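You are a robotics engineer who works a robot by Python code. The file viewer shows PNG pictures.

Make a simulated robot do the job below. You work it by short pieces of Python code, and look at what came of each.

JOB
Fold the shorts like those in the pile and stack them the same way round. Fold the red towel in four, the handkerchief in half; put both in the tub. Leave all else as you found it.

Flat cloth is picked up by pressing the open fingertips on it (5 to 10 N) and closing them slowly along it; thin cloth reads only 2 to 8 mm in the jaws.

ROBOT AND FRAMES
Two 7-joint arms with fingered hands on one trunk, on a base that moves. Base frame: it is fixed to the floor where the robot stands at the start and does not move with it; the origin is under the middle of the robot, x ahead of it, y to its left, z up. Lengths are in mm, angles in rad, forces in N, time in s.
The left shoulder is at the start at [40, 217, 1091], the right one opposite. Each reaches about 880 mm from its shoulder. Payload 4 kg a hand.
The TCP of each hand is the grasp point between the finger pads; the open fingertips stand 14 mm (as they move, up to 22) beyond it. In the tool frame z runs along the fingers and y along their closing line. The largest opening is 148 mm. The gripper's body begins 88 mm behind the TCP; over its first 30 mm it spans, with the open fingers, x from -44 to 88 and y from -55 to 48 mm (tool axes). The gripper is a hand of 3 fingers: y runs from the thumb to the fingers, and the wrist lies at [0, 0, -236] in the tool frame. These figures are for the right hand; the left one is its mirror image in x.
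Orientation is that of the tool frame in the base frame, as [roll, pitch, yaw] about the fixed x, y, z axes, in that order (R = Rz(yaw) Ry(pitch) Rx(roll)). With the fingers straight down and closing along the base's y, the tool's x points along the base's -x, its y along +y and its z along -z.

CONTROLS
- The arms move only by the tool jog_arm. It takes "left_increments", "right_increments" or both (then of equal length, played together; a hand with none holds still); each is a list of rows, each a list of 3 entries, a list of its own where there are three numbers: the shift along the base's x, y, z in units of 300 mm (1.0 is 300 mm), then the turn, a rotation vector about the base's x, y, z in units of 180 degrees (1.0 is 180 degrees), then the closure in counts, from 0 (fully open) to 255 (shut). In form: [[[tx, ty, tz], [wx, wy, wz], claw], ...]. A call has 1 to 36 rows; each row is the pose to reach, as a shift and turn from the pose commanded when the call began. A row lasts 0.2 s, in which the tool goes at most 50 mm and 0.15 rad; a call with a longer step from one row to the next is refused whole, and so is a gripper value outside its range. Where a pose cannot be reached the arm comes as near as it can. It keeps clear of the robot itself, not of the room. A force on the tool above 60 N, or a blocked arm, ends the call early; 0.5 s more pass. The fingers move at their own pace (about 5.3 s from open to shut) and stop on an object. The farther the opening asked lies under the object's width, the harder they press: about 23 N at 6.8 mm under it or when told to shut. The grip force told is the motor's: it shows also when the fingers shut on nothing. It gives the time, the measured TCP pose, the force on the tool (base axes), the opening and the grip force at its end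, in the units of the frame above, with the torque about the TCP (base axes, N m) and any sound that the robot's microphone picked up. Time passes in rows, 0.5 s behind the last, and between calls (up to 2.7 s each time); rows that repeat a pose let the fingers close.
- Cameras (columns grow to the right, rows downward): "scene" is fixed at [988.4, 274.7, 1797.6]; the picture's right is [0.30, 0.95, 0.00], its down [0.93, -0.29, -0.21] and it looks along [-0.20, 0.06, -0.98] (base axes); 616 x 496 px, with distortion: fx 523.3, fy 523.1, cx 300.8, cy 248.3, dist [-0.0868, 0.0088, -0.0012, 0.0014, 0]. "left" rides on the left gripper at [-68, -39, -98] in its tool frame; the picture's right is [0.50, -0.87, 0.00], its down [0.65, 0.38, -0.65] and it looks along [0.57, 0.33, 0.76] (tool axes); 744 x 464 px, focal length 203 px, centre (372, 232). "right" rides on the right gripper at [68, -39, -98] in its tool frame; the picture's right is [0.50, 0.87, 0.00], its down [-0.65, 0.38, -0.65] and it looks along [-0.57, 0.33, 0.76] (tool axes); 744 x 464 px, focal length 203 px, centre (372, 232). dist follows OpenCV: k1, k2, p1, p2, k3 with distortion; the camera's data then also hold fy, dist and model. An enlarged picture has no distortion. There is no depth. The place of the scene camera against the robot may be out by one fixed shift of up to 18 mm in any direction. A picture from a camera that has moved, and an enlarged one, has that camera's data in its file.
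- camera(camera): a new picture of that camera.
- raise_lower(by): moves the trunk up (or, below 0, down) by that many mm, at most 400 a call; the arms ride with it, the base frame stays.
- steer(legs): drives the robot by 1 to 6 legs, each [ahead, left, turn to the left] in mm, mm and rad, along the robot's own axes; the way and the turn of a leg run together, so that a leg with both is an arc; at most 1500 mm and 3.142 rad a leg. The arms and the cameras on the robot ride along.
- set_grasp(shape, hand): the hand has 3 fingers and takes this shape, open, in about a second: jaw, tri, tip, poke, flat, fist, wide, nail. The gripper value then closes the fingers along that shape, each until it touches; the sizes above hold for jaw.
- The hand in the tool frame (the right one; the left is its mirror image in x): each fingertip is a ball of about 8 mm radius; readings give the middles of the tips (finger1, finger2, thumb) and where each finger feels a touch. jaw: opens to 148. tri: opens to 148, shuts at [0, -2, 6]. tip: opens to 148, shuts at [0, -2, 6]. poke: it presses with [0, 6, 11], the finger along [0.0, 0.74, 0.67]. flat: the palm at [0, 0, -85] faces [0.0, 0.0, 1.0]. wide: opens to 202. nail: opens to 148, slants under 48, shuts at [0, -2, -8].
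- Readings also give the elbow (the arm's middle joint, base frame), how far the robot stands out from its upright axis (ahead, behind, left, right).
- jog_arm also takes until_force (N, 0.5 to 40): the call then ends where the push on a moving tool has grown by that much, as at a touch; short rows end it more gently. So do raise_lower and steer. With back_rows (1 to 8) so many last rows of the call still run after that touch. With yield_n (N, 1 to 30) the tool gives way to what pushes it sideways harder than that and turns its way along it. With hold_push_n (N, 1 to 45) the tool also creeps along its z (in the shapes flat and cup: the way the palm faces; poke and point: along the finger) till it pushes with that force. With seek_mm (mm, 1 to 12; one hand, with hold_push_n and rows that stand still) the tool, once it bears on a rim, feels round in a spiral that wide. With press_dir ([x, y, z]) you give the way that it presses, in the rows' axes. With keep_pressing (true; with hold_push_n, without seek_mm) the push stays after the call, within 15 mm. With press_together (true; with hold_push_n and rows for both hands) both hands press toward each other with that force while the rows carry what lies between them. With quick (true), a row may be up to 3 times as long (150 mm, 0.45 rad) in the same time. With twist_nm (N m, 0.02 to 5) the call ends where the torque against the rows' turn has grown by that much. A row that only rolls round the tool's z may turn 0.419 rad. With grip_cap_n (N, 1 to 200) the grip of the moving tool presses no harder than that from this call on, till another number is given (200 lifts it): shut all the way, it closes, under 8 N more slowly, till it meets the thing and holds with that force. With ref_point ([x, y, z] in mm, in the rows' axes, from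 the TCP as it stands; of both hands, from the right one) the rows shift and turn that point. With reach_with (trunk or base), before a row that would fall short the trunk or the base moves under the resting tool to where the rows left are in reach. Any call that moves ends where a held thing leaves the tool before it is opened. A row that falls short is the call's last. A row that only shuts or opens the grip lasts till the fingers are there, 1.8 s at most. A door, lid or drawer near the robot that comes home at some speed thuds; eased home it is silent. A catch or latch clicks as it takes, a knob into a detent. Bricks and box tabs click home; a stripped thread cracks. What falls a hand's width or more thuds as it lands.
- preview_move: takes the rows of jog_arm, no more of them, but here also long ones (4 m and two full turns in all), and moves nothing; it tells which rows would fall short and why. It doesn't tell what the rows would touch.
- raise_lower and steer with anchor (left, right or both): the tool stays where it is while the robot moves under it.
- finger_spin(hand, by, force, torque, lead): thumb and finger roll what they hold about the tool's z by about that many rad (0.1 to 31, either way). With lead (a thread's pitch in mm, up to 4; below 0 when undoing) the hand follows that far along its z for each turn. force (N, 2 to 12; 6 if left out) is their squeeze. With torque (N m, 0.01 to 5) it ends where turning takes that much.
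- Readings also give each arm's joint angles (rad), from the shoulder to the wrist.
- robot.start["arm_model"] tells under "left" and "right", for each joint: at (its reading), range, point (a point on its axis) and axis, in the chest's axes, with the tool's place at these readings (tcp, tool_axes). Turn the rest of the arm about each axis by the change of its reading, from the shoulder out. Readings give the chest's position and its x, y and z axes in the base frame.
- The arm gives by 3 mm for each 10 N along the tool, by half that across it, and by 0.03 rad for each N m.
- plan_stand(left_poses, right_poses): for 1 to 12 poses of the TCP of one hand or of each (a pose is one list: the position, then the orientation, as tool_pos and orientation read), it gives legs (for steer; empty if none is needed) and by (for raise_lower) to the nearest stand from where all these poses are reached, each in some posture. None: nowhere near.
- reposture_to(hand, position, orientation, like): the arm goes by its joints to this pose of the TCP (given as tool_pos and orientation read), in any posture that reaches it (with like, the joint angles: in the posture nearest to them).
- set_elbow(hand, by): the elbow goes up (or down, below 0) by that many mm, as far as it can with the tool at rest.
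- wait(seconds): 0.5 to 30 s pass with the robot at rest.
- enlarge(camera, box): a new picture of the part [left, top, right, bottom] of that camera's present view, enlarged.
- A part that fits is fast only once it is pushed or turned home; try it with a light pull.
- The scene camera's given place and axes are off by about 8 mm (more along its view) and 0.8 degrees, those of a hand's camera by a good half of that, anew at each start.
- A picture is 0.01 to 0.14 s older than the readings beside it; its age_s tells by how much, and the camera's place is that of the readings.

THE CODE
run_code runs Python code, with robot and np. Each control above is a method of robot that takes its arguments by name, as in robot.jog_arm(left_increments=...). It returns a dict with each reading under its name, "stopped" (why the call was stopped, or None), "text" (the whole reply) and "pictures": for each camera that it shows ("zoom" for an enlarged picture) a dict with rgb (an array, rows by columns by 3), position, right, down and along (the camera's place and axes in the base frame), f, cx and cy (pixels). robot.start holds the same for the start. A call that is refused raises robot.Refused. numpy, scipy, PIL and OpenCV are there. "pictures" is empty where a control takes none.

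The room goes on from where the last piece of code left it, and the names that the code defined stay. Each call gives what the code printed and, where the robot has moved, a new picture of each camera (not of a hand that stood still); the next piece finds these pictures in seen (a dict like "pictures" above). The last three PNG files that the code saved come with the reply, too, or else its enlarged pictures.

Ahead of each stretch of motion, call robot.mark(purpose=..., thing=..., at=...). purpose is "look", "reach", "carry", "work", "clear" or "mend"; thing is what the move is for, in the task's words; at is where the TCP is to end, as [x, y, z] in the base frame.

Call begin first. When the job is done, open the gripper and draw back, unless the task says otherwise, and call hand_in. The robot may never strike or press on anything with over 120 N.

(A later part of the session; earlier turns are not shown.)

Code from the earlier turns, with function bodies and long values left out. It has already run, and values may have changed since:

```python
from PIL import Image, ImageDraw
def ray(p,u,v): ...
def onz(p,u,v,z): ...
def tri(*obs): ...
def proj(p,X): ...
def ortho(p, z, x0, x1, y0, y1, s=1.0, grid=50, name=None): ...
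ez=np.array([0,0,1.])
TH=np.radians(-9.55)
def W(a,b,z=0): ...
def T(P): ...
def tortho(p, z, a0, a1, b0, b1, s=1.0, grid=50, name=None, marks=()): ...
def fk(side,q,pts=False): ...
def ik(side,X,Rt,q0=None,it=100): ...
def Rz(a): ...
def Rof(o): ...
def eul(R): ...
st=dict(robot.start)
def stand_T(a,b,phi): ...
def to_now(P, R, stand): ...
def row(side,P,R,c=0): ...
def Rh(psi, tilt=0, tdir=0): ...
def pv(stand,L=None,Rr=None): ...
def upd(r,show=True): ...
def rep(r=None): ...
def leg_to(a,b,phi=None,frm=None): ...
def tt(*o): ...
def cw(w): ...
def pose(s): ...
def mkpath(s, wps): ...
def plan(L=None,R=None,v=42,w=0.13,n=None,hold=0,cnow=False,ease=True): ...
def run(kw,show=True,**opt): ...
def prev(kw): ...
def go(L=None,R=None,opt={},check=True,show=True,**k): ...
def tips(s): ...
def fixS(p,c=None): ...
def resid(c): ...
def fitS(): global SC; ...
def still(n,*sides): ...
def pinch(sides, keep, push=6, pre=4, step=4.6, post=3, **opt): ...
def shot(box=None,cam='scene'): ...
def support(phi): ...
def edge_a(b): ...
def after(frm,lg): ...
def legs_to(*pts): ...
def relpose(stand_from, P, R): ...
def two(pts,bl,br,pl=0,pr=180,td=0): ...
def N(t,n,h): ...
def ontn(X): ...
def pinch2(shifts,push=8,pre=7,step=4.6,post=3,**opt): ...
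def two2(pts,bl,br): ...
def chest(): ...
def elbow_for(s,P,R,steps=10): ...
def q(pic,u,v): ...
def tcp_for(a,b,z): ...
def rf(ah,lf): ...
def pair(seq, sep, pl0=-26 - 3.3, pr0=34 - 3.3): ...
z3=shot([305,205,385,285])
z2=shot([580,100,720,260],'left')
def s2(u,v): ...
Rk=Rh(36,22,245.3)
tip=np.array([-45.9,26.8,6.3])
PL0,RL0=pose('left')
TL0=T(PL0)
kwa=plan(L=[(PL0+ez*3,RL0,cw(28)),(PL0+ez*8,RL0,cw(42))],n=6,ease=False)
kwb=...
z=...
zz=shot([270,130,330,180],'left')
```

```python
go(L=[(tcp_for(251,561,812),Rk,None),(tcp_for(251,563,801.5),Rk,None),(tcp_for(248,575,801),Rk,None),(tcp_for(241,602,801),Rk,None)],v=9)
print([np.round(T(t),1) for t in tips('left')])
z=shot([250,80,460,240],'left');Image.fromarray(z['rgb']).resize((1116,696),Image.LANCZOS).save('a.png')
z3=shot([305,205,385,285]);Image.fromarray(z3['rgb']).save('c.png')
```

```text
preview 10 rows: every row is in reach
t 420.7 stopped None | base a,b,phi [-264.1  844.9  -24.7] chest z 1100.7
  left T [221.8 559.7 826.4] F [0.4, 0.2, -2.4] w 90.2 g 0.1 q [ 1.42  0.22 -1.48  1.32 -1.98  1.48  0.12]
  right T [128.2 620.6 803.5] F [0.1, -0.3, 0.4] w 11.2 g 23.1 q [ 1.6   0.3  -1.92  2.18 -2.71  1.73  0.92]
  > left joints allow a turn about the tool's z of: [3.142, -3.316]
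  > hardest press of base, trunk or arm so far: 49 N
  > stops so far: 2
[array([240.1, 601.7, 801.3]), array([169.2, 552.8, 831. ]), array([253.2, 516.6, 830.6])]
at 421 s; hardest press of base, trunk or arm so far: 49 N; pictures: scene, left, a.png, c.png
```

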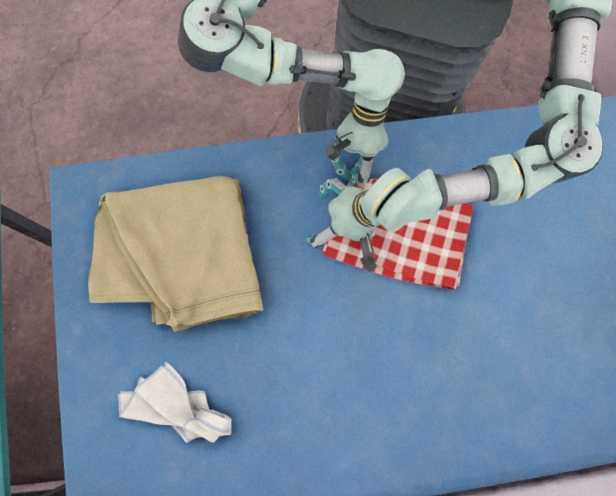

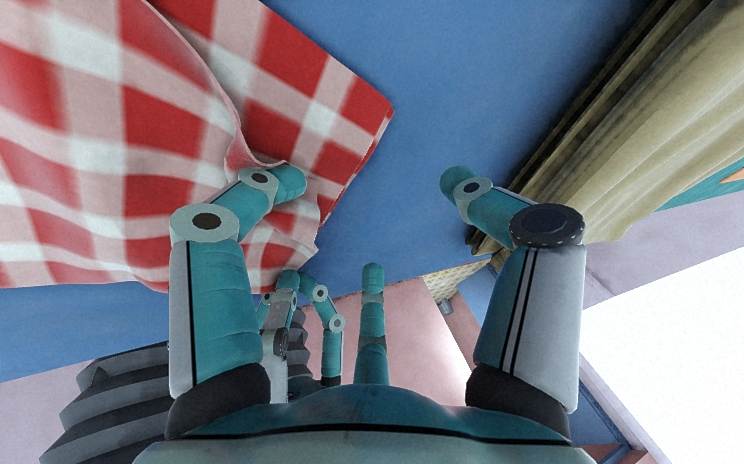

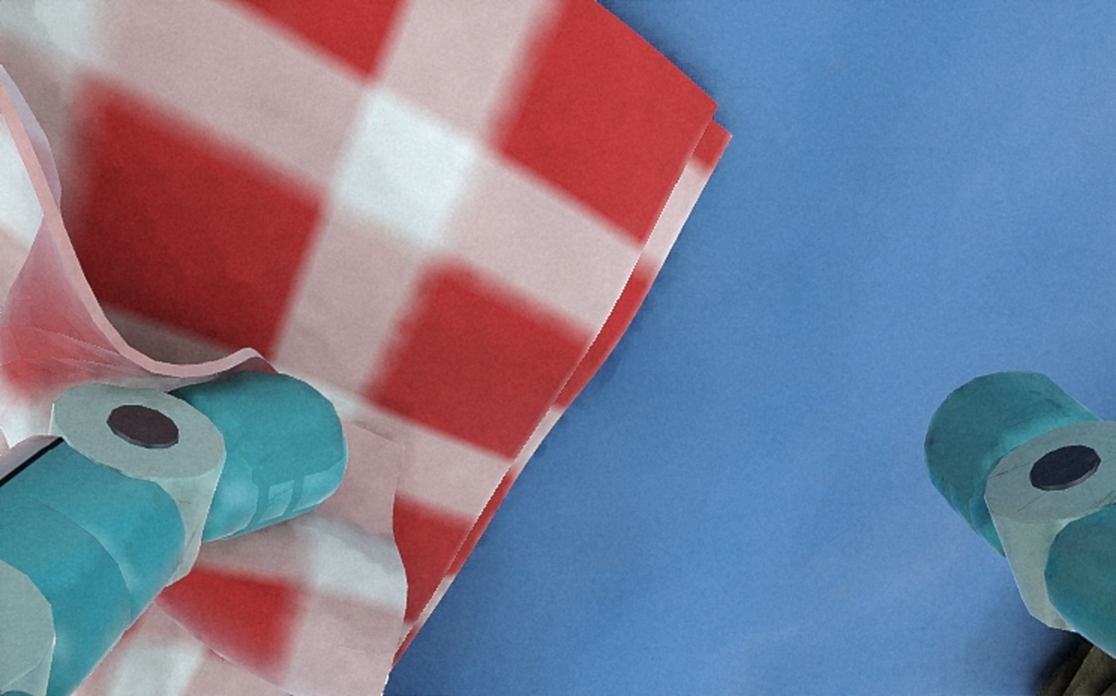

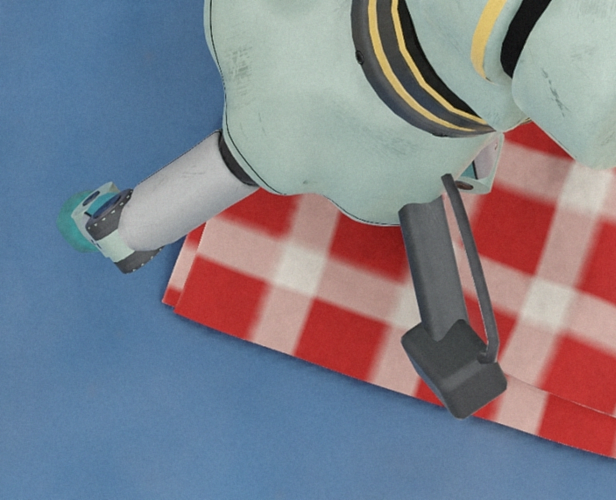

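```python
cT=T(onz(z,392/1.5,440/1.5,794));print(cT,T(onz(z,717/1.5,105/1.5,794)))
tg=np.array([263,546.]);d=tg-cT[:2];print(d)
f0=np.array([241,602.])
go(L=[(tcp_for(*(f0+d*0.5),800.5),Rk,None),(tcp_for(*(f0+d),800.5),Rk,None)],v=9)
print([np.round(T(t),1) for t in tips('left')])
z=shot([200,60,440,240],'left');Image.fromarray(z['rgb']).resize((1116,696),Image.LANCZOS).save('a.png')
```

```text
[233.296 585.294 794.   ] [277.289 543.701 794.   ]
[ 29.704 -39.294]
preview 8 rows: every row is in reach
t 422.7 stopped None | base a,b,phi [-264.   844.9  -24.7] chest z 1100.7
  left T [251.8 518.8 826.2] F [0.0, 0.5, -2.0] w 90.2 g 0.1 q [ 1.44  0.07 -1.48  0.98 -1.92  1.5  -0.08]
  right T [128.1 620.3 803.5] F [0.2, 0.0, 0.5] w 11.2 g 23.2 q [ 1.6   0.3  -1.92  2.18 -2.71  1.73  0.92]
  > left joints allow a turn about the tool's z of: [2.793, -3.316]
  > hardest press of base, trunk or arm so far: 49 N
  > stops so far: 2
[array([270.1, 560.9, 801.1]), array([199.2, 511.9, 830.8]), array([283.2, 475.7, 830.3])]
at 423 s; hardest press of base, trunk or arm so far: 49 N; pictures: scene, left, a.png
```

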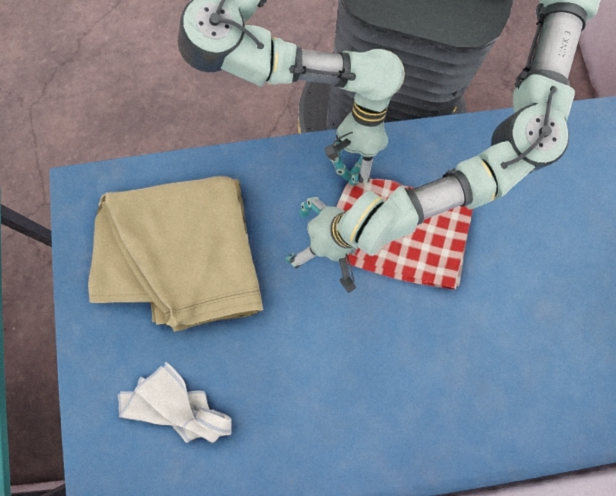

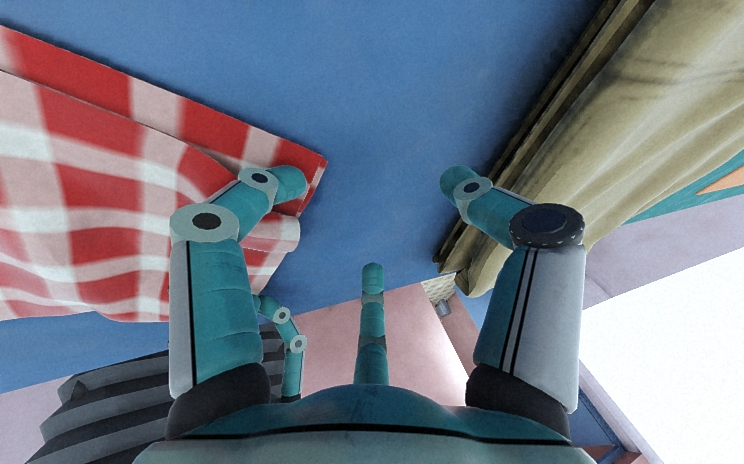

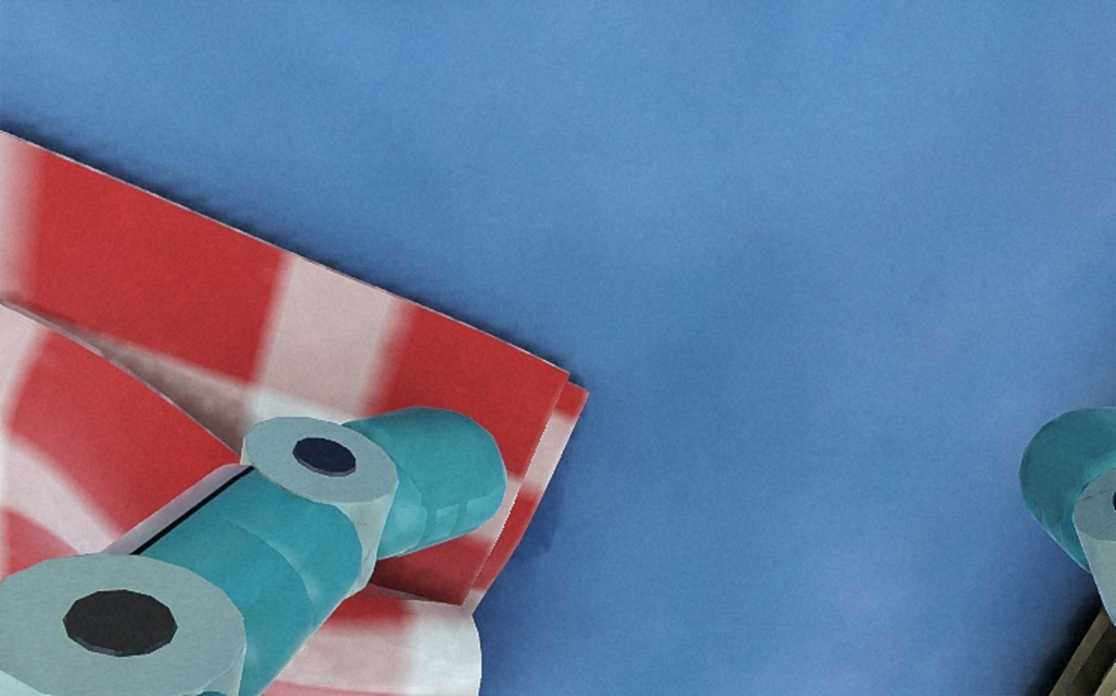

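```python
go(L=[(tcp_for(276,568,835),Rk,None)],v=20,show=False)
z=shot([180,80,400,260],'left');Image.fromarray(z['rgb']).resize((1116,696),Image.LANCZOS).save('a.png')
zr=shot([200,0,400,125],'right');Image.fromarray(zr['rgb']).save('b.png')
tortho(shot(None,'left'),798,170,340,510,670,s=5,grid=20,name='o.png');
```

```text
preview 4 rows: every row is in reach
at 424 s; hardest press of base, trunk or arm so far: 49 N; pictures: scene, left, a.png, b.png, o.png
```

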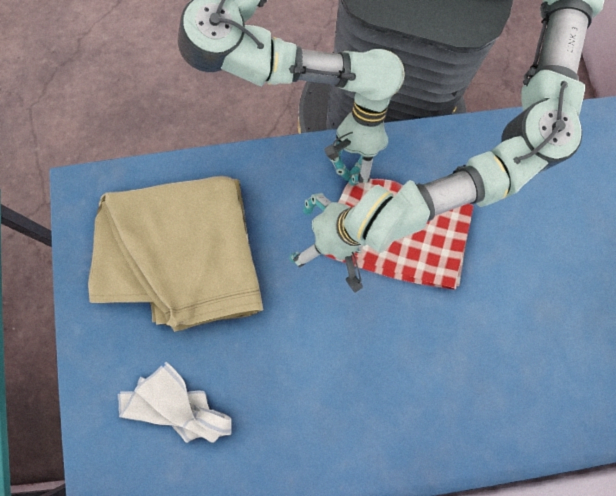

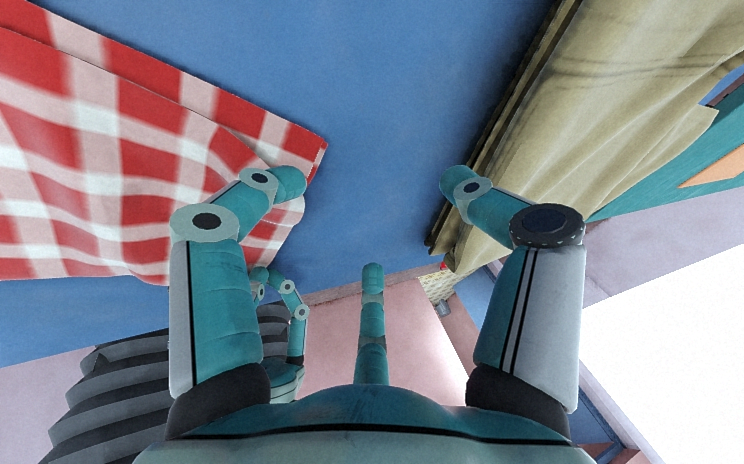

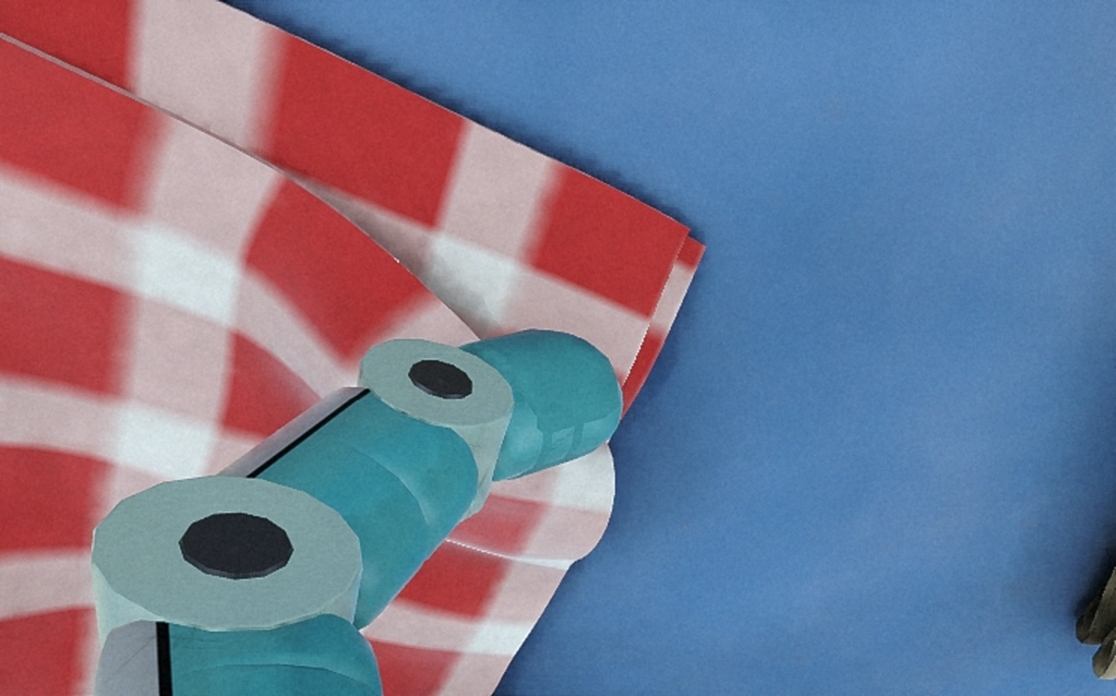

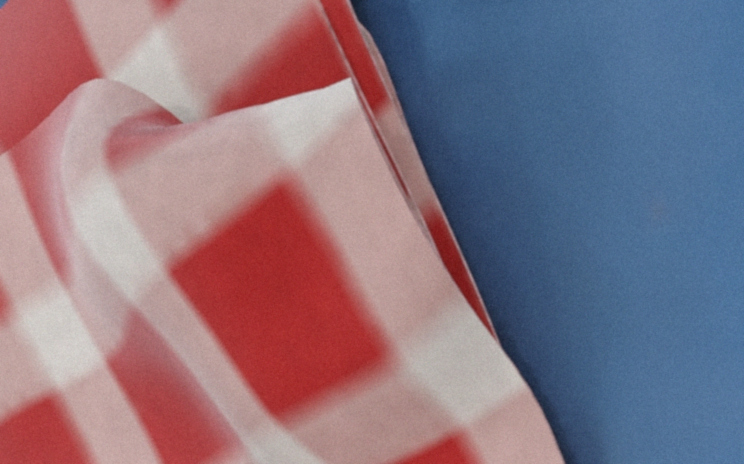

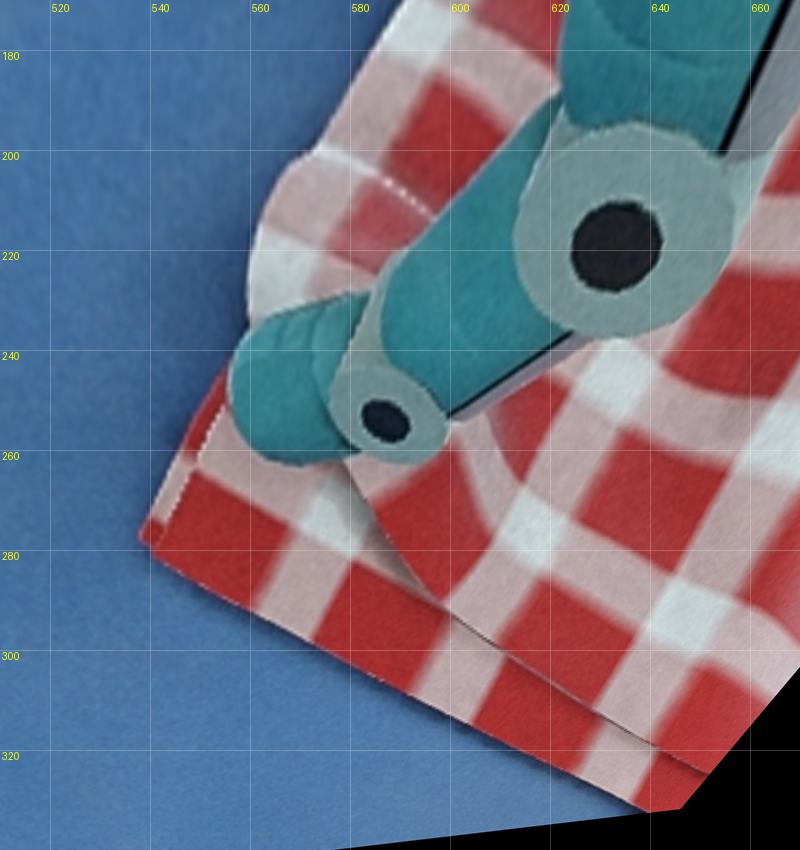

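```python
for zz_ in (795,802,808): print(zz_,[np.round(T(onz(zr,u_,v_,zz_))) for u_,v_ in((350,78),(270,105),(185,125),(100,80))])
print(tt((zr,350,78),q(z,608,445)))
```

```text
795 [array([230., 564., 795.]), array([240., 573., 795.]), array([251., 583., 795.]), array([267., 586., 795.])]
802 [array([225., 564., 802.]), array([234., 573., 802.]), array([245., 583., 802.]), array([259., 586., 802.])]
808 [array([220., 565., 808.]), array([229., 574., 808.]), array([239., 582., 808.]), array([252., 585., 808.])]
(array([231.2, 561.5, 794.1]), array([2., 2.]))
at 424 s; hardest press of base, trunk or arm so far: 49 N; pictures: none, as the robot has not moved
```

```python
Rk=Rh(58,22,268)
go(L=[(tcp_for(243,572,822),Rk,None),(tcp_for(240,573,801),Rk,None),(tcp_for(235,586,800.5),Rk,None),(tcp_for(225,613,800),Rk,None)],v=10,w=0.1)
print([np.round(T(t),1) for t in tips('left')])
z=shot([200,80,440,260],'left');Image.fromarray(z['rgb']).resize((1116,696),Image.LANCZOS).save('a.png')
zr=shot([180,0,420,150],'right');Image.fromarray(zr['rgb']).save('b.png')
```

```text
preview 12 rows: every row is in reach
t 426.6 stopped None | base a,b,phi [-264.1  844.9  -24.7] chest z 1100.6
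  left T [223.2 566.1 826.3] F [-0.3, -0.1, -2.0] w 90.2 g 0.1 q [ 1.4   0.27 -1.48  1.51 -2.18  1.44  0.69]
  right T [128.2 620.7 803.5] F [0.0, -0.4, 0.3] w 11.2 g 23.3 q [ 1.6   0.3  -1.92  2.18 -2.71  1.73  0.92]
  > left joints allow a turn about the tool's z of: [3.84, -2.793]
  > hardest press of base, trunk or arm so far: 49 N
  > stops so far: 2
[array([224.5, 611.9, 801. ]), array([176.9, 540. , 830.7]), array([268.4, 537.9, 830.8])]
at 427 s; hardest press of base, trunk or arm so far: 49 N; pictures: scene, left, a.png, b.png
```

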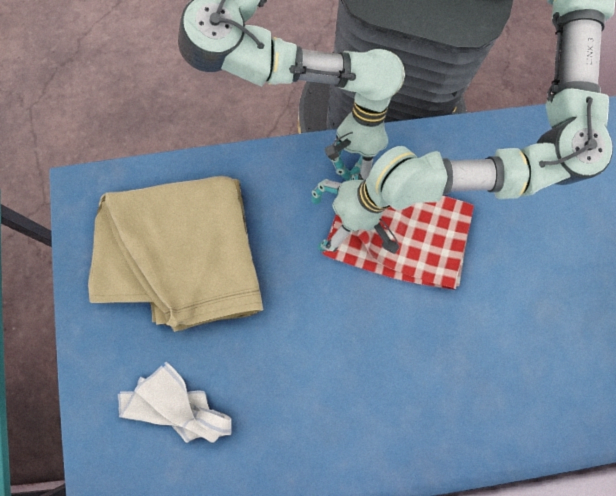

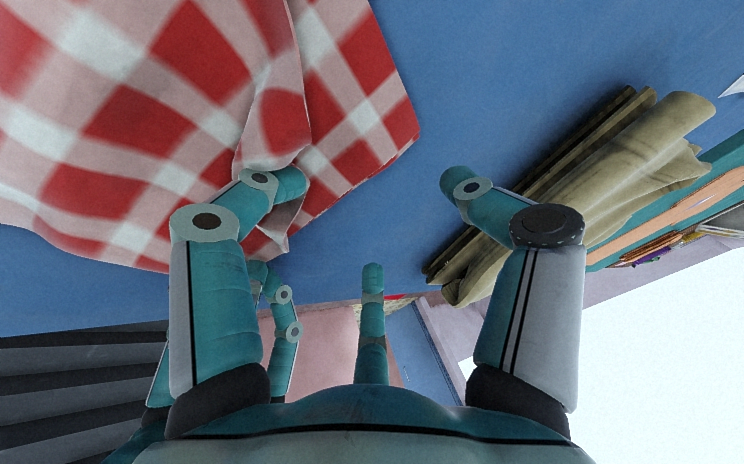

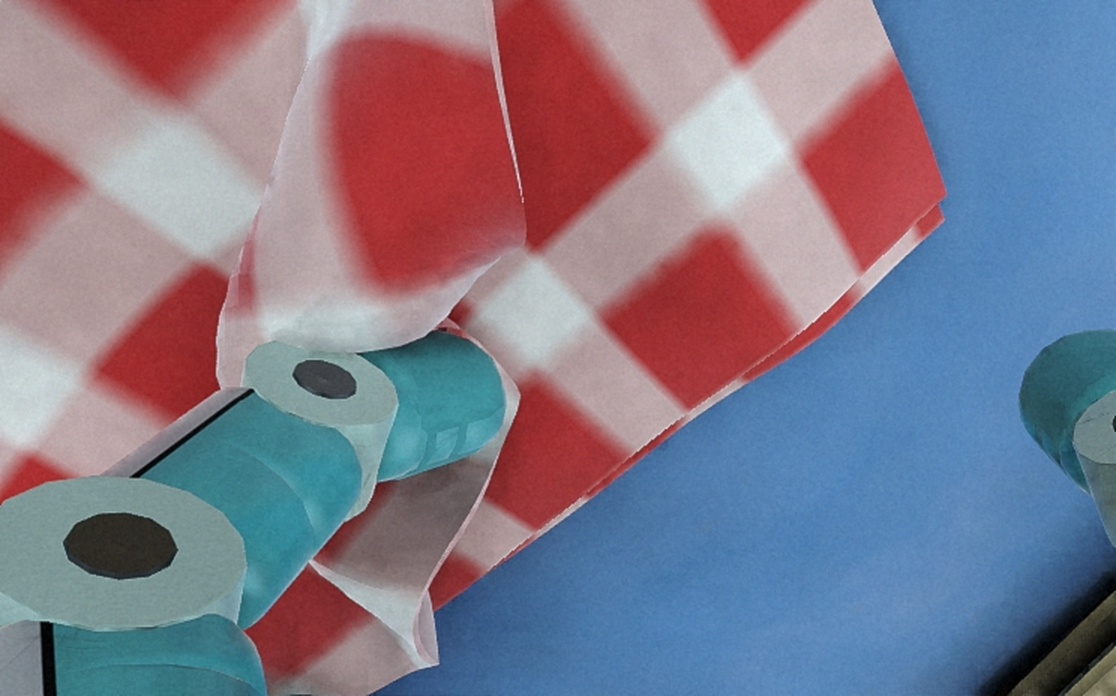

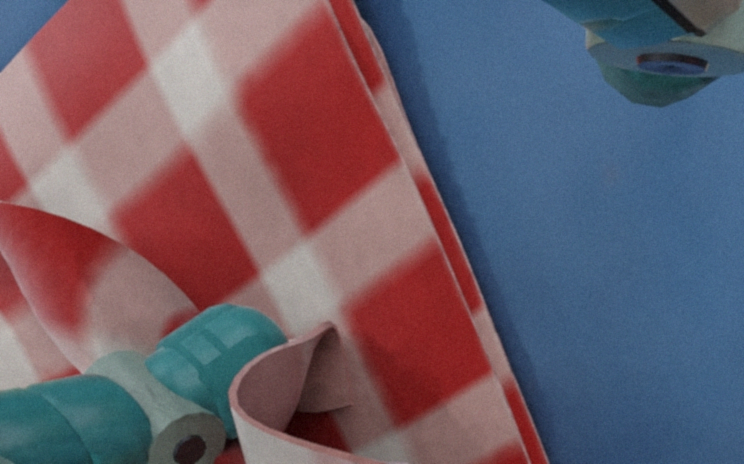

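```python
robot.mark(purpose='reach',thing='red towel, left end of the fold',at=[float(x) for x in W(232,838,797)])
go(L=[(tcp_for(226,611,825),Rk,None),(tcp_for(236,620,865),Rk,None),(W(262,740,905),Rh(40,10,290),cw(70)),(W(232,845,862),Rh(25),cw(62))],v=34)
p=shot();tortho(p,795,80,420,500,900,s=2.5,name='o.png');
zr=shot([150,0,450,190],'right');Image.fromarray(zr['rgb']).save('b.png')
```

```text
preview 13 rows: every row is in reach
t 430.4 stopped None | base a,b,phi [-264.   844.9  -24.7] chest z 1100.6
  left T [232.1 845.  861.7] F [-0.2, -0.1, -0.5] w 63.7 g 0.1 q [ 1.7   0.79 -1.76  2.   -2.06  1.74 -0.03]
  right T [128.5 621.2 803.5] F [0.2, -0.1, 0.9] w 11.2 g 23.5 q [ 1.6   0.31 -1.91  2.18 -2.71  1.73  0.91]
  > left joints allow a turn about the tool's z of: [2.967, -3.665]
  > hardest press of base, trunk or arm so far: 49 N
  > stops so far: 2
at 430 s; hardest press of base, trunk or arm so far: 49 N; pictures: scene, left, o.png, b.png
```

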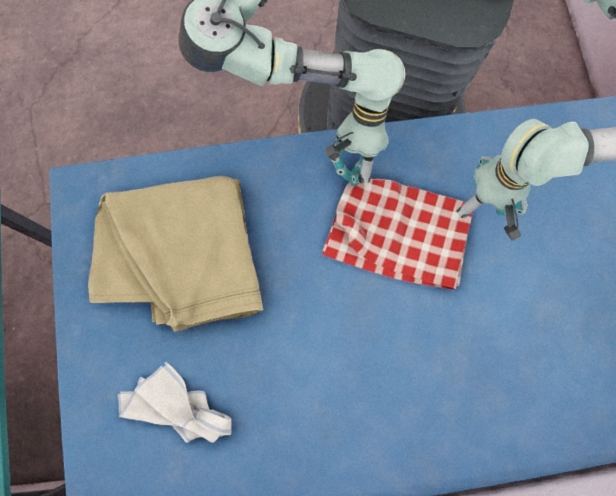

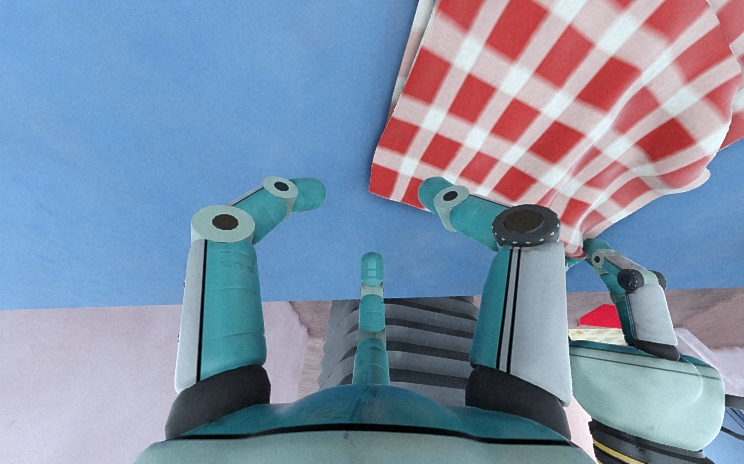

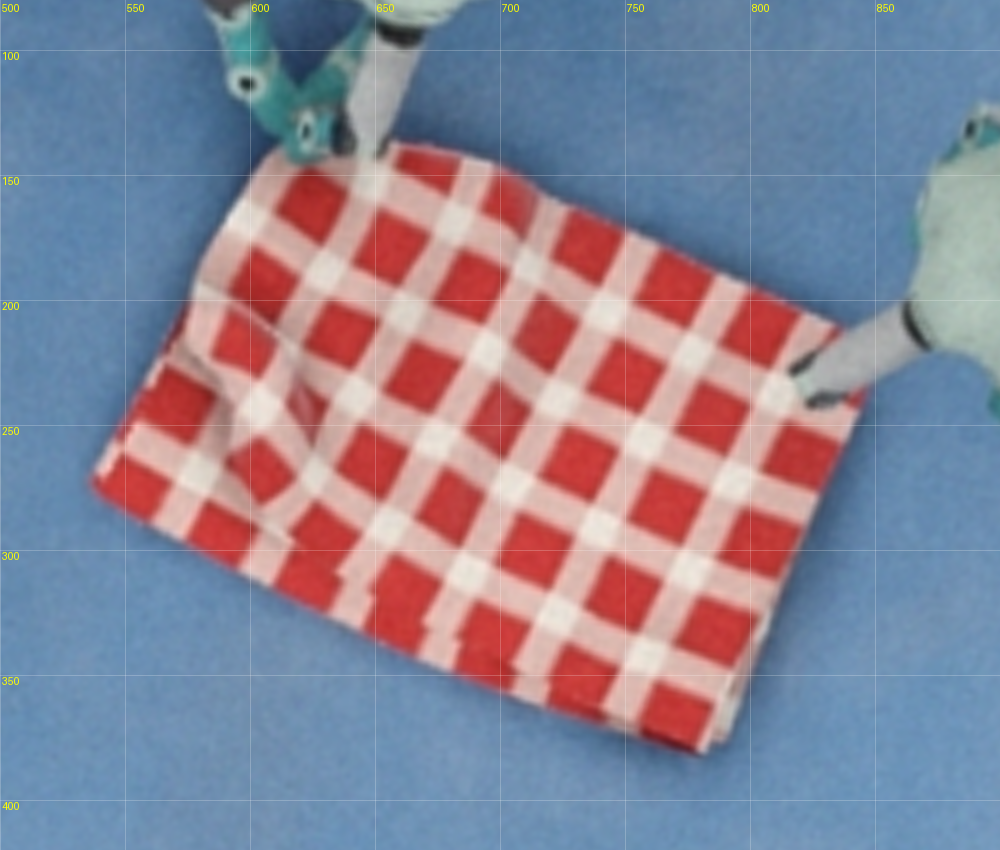

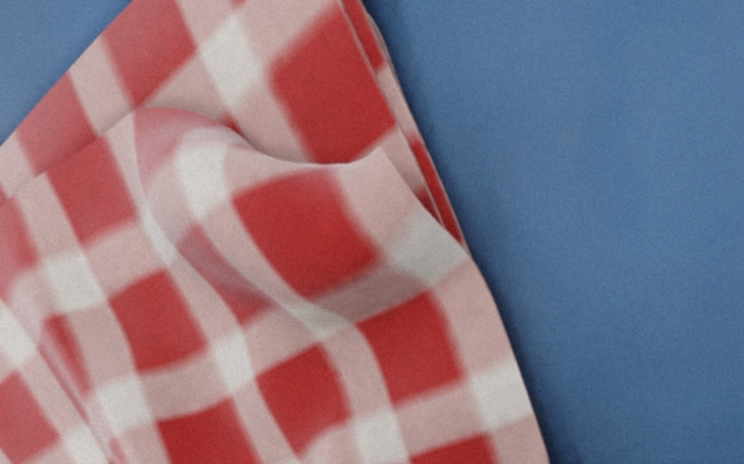

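```python
pl=shot(None,'left')
C=T(onz(pl,369.5,192.5,793));print(C)
go(L=[(W(C[0],C[1],835),Rh(22),None),(W(C[0],C[1],808),Rh(22),None)],v=22,show=False)
pinch(['left'],1,push=7,pre=8)
z=shot([240,110,520,290],'left');Image.fromarray(z['rgb']).save('a.png')
```

```text
[215.232 847.408 793.   ]
preview 5 rows: every row is in reach
t 437.0 stopped None | base a,b,phi [-264.   844.9  -24.7] chest z 1100.6
  left T [226.8 818.1 794.4] F [-0.4, 2.8, 6.7] w 22.4 g 23.1 q [ 1.56  0.7  -1.78  1.94 -2.16  1.64  0.01]
  right T [128.2 621.3 803.6] F [-0.1, -0.9, 0.5] w 11.2 g 23.5 q [ 1.6   0.31 -1.91  2.18 -2.71  1.73  0.91]
  > left_mean force: [-0.46, 2.97, 7.64]
  > right_mean force: [0.2, -0.12, 0.5]
  > left joints allow a turn about the tool's z of: [3.142, -3.491]
  > hardest press of base, trunk or arm so far: 49 N
  > stops so far: 2
at 437 s; hardest press of base, trunk or arm so far: 49 N; pictures: scene, left, a.png
```

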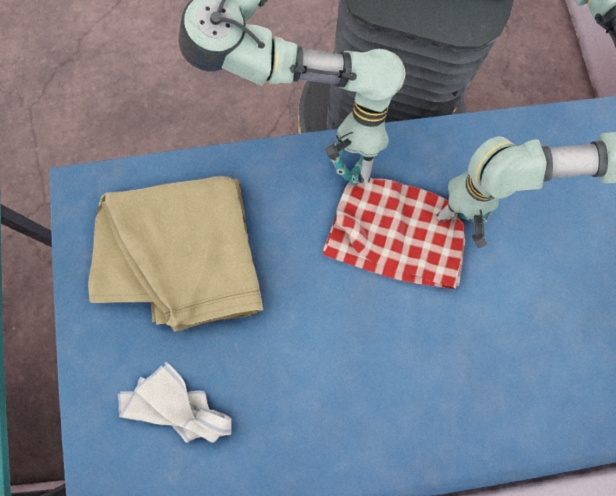

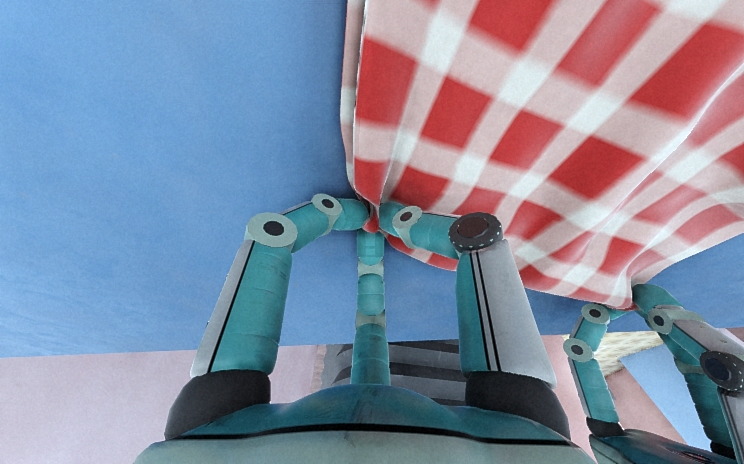

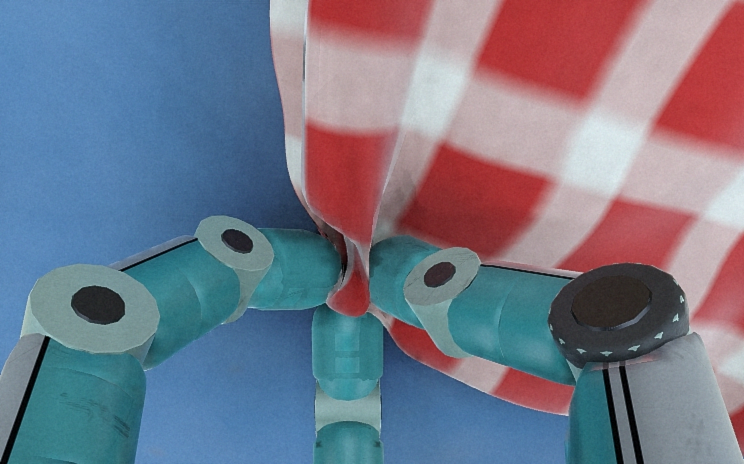

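```python
def tub(seq,bc,sep=221,psl=47,psr=120.7):
    return [(W(a,bc+sep/2,z),Rh(psl,tl)) for a,z,tl,tr in seq],[(W(a,bc-sep/2,z),Rh(psr,tr)) for a,z,tl,tr in seq]
lay=[(520,1055,35,35),(620,1000,55,55),(635,960,58,58),(590,915,48,48),(545,868,36,36),(505,830,24,24),(488,808,17,18)]
for bb,bc in((1290,1390),(1290,1370),(1260,1360)):
    S3=stand_T(-210,bb,0);L,R=tub(lay,bc)
    print(bb,bc,pv(S3,L,R))
    for (P,Rm) in (L[0],L[2],L[-1]):
        Pn,Rn=to_now(P,Rm,S3);e,qq,err=elbow_for('left',Pn,Rn)
        x,y,h0=st['robot x, y, heading'];E=S3[0]+Rz(S3[1]-h0)@(W(*e)-np.array([x,y,0]));print('   elbow',np.round(T(E)),qq,err)
```

```text
1290 1390 every row is in reach
   elbow [ 154. 1650. 1198.] [ 1.87  0.49 -1.66  1.16 -2.17  1.49 -0.47] 0.1
   elbow [ 181. 1616. 1090.] [ 1.54  0.39 -1.55  0.92 -2.52  0.86 -0.12] 0.0
   elbow [ 175. 1630. 1078.] [ 1.52  0.43 -1.71  1.03 -2.1   1.37 -0.49] 0.1
1290 1370 every row is in reach
   elbow [ 159. 1638. 1200.] [ 1.87  0.46 -1.66  1.16 -2.18  1.5  -0.44] 0.1
   elbow [ 184. 1604. 1091.] [ 1.54  0.36 -1.56  0.92 -2.55  0.88 -0.09] 0.0
   elbow [ 180. 1618. 1078.] [ 1.52  0.4  -1.72  1.02 -2.11  1.38 -0.46] 0.1
1260 1360 every row is in reach
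   elbow [ 154. 1620. 1198.] [ 1.87  0.49 -1.66  1.16 -2.17  1.49 -0.47] 0.1
   elbow [ 181. 1586. 1090.] [ 1.54  0.39 -1.55  0.92 -2.52  0.86 -0.12] 0.0
   elbow [ 175. 1600. 1078.] [ 1.52  0.43 -1.71  1.03 -2.1   1.37 -0.49] 0.1
at 437 s; hardest press of base, trunk or arm so far: 49 N; pictures: scene
```

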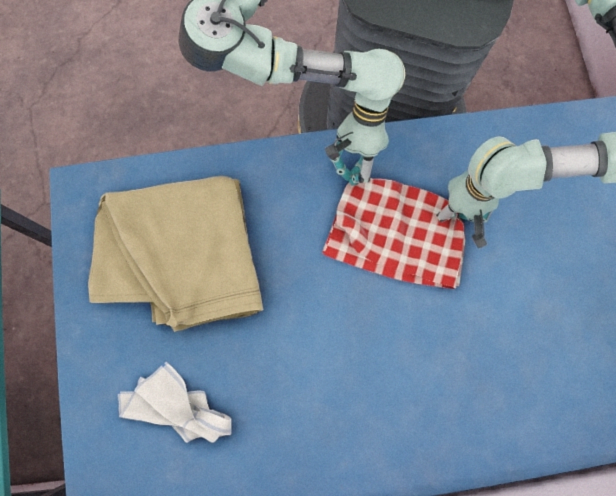

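```python
robot.mark(purpose='carry',thing='folded red towel to the tub',at=[float(x) for x in W(488,1370,808)])
def rpair(seq,sep=221):
    x,y,h=st['robot x, y, heading'];ph=np.degrees(h-TH)
    return dict(L=[(W(*rf(ah,lf+sep/2),z),Rh(47+ph,tl,ph),None) for ah,lf,z,tl,tr in seq],R=[(W(*rf(ah,lf-sep/2),z),Rh(120.7+ph,tr,ph),None) for ah,lf,z,tl,tr in seq])
go(**rpair([(470,70,840,6,26),(540,78,925,16,26),(640,92,1010,27,30),(730,105,1055,35,35)]),v=26,hold=3)
z=shot([330,250,616,480]);Image.fromarray(z['rgb']).resize((z['rgb'].shape[1]*2,z['rgb'].shape[0]*2),Image.LANCZOS).save('s.png')
zr=shot([280,130,500,300],'right');Image.fromarray(zr['rgb']).save('b.png')
```

```text
preview 20 rows: every row is in reach
t 441.9 stopped None | base a,b,phi [-264.   844.9  -24.7] chest z 1100.6
  left T [ 489.7  736.7 1051.5] F [-1.6, -0.9, -1.6] w 19.5 g 22.6 q [ 1.87  0.52 -1.65  1.2  -2.18  1.5  -0.46]
  right T [ 397.4  535.1 1054.6] F [-0.1, 0.4, 0.1] w 11.2 g 23.4 q [ 1.89  0.02 -1.7   0.9  -2.18  1.53 -0.06]
  > left_mean force: [-2.04, -0.87, -1.25]
  > right_mean force: [-0.12, 0.33, 0.14]
  > left joints allow a turn about the tool's z of: [2.618, -3.84]
  > right joints allow a turn about the tool's z of: [3.316, -2.967]
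  > hardest press of base, trunk or arm so far: 49 N
  > stops so far: 2
at 442 s; hardest press of base, trunk or arm so far: 49 N; pictures: scene, right, left, s.png, b.png
```

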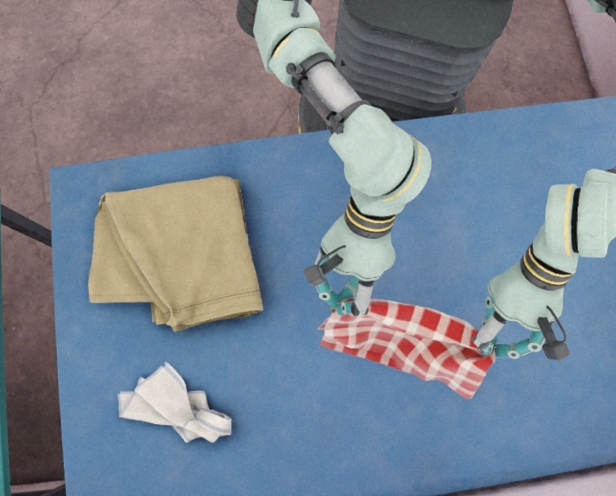

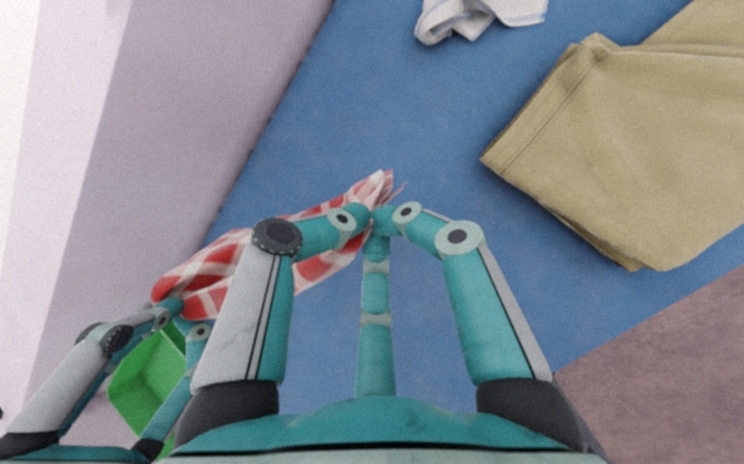

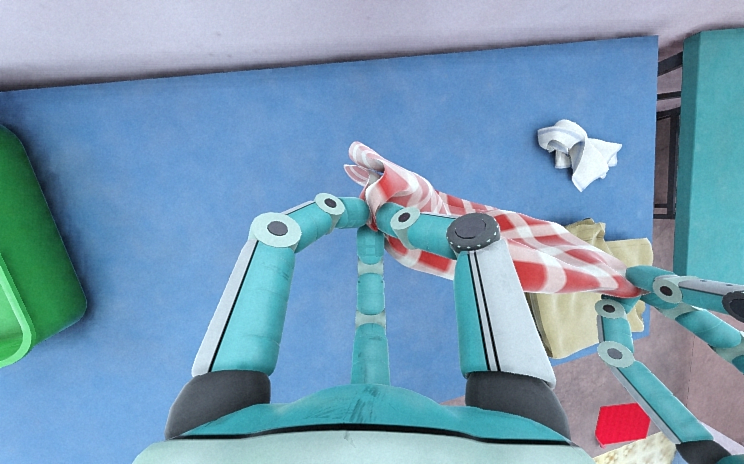

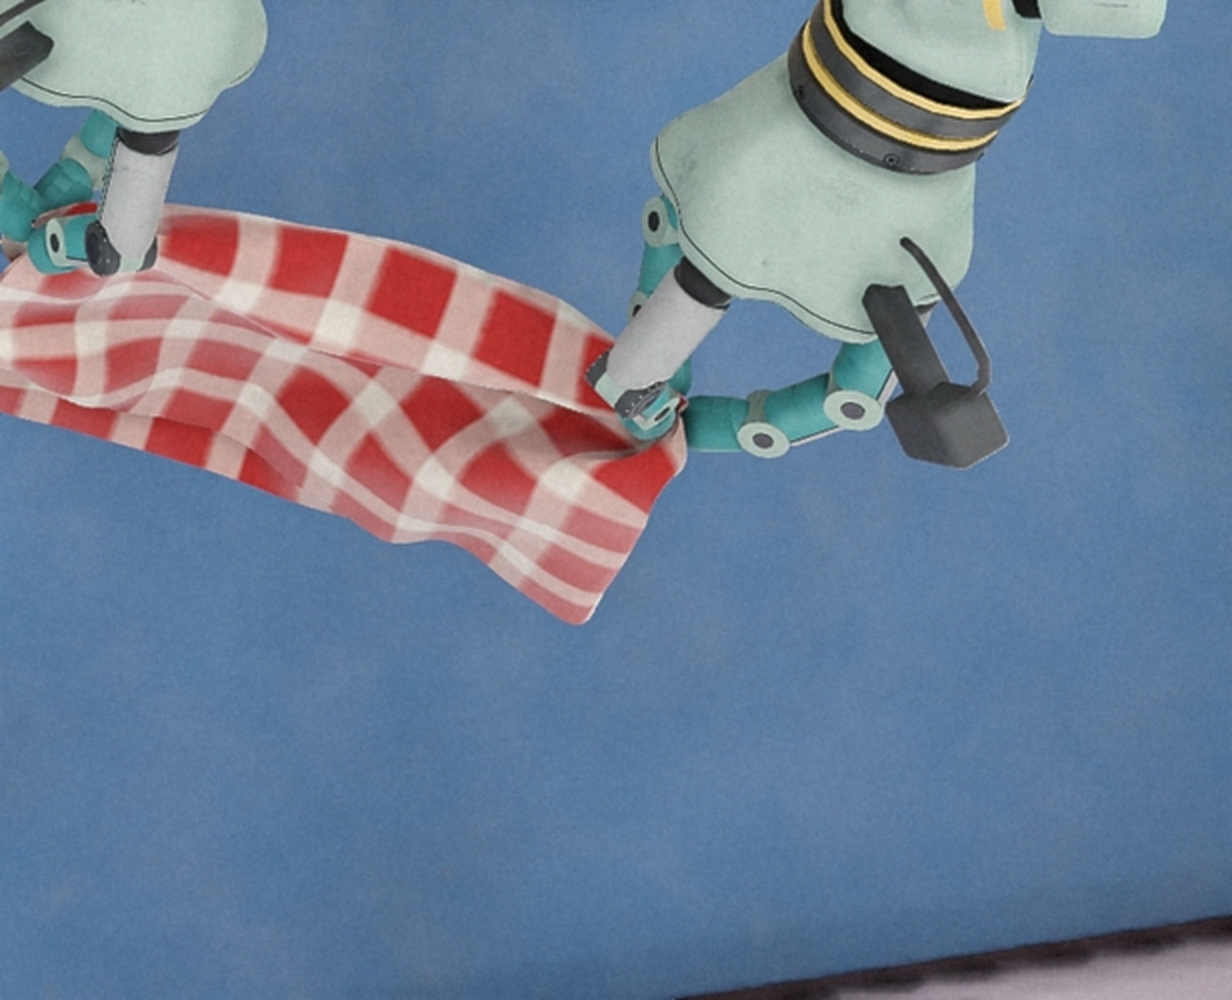

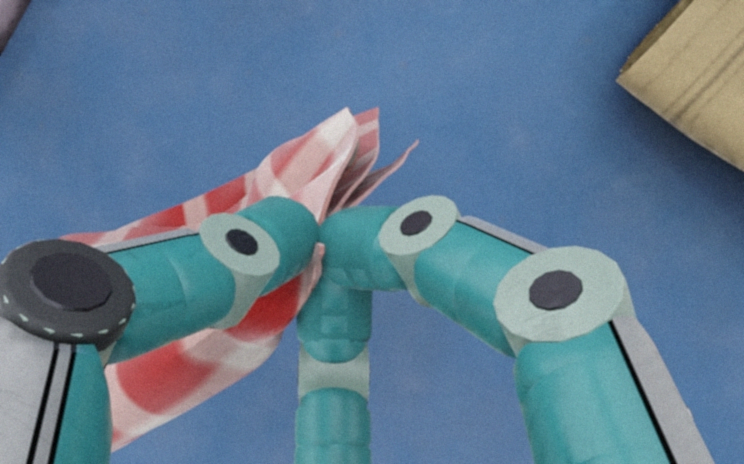

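```python
z3=shot([305,300,385,370]);Image.fromarray(z3['rgb']).resize((1232,1000),Image.LANCZOS).save('c.png')
zr=shot([350,160,415,210],'right');Image.fromarray(zr['rgb']).save('b.png')
```

```text
at 442 s; hardest press of base, trunk or arm so far: 49 N; pictures: c.png, b.png
```

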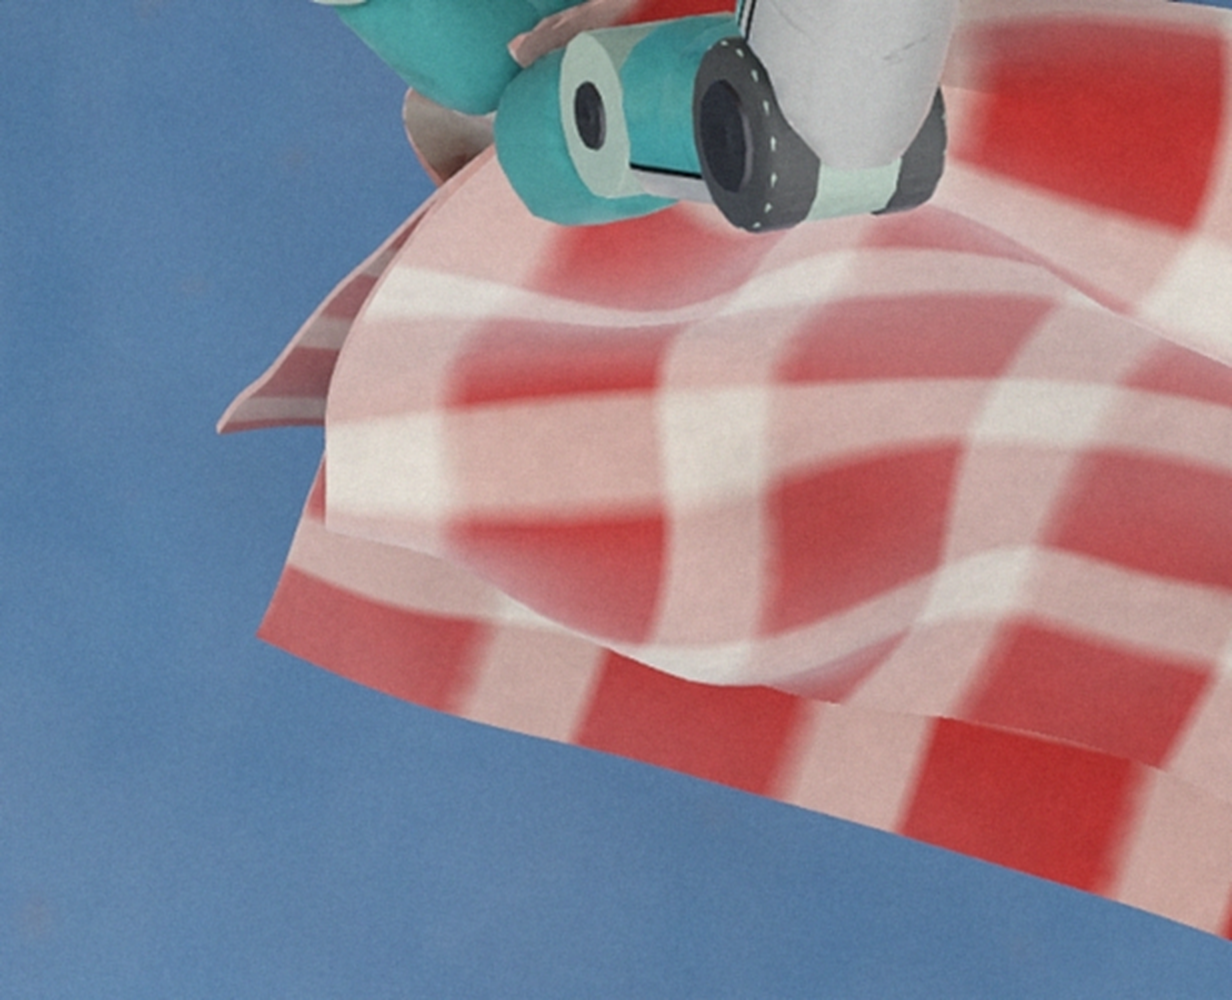

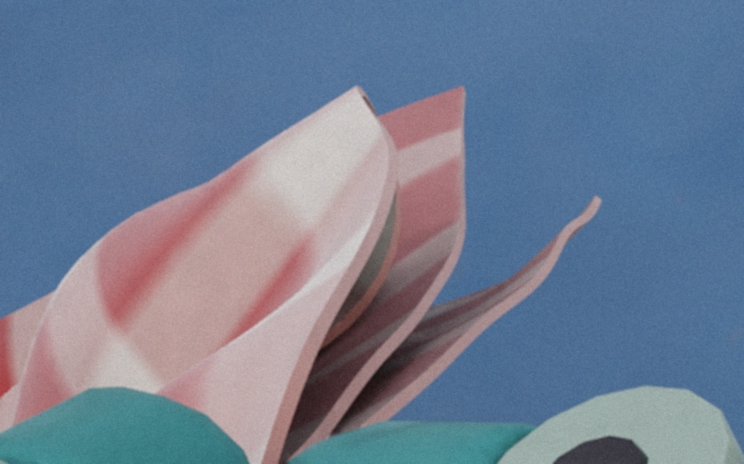

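```python
robot.mark(purpose='mend',thing='red towel: shake the tucked corner out',at=[float(x) for x in pose('right')[0]])
h=st['robot x, y, heading'][2];fw=np.array([np.cos(h),np.sin(h),0])
seqd=[-45,-90,-45,0,-45,-90,-45,0,-45,-90,-45,0,0,0]
run({s+'_increments':[[[float(x) for x in fw*d_/300],[0,0,0],255] for d_ in seqd] for s in('left','right')})
z3=shot([305,300,385,370]);Image.fromarray(z3['rgb']).save('c.png')
zr=shot([330,140,435,220],'right');Image.fromarray(zr['rgb']).save('b.png')
```

```text
t 445.5 stopped None | base a,b,phi [-264.1  844.9  -24.7] chest z 1100.6
  left T [ 489.9  736.6 1051.3] F [-1.6, -0.5, -1.5] w 19.5 g 23.0 q [ 1.88  0.52 -1.66  1.21 -2.17  1.49 -0.45]
  right T [ 397.7  535.6 1054.7] F [0.5, -0.3, 0.4] w 11.2 g 23.1 q [ 1.9   0.02 -1.73  0.9  -2.14  1.51 -0.06]
  > left_mean force: [-1.06, -0.91, -1.3]
  > right_mean force: [0.59, -0.12, 0.6]
  > left joints allow a turn about the tool's z of: [2.618, -3.84]
  > right joints allow a turn about the tool's z of: [3.316, -2.967]
  > hardest press of base, trunk or arm so far: 49 N
  > stops so far: 2
at 446 s; hardest press of base, trunk or arm so far: 49 N; pictures: scene, c.png, b.png
```

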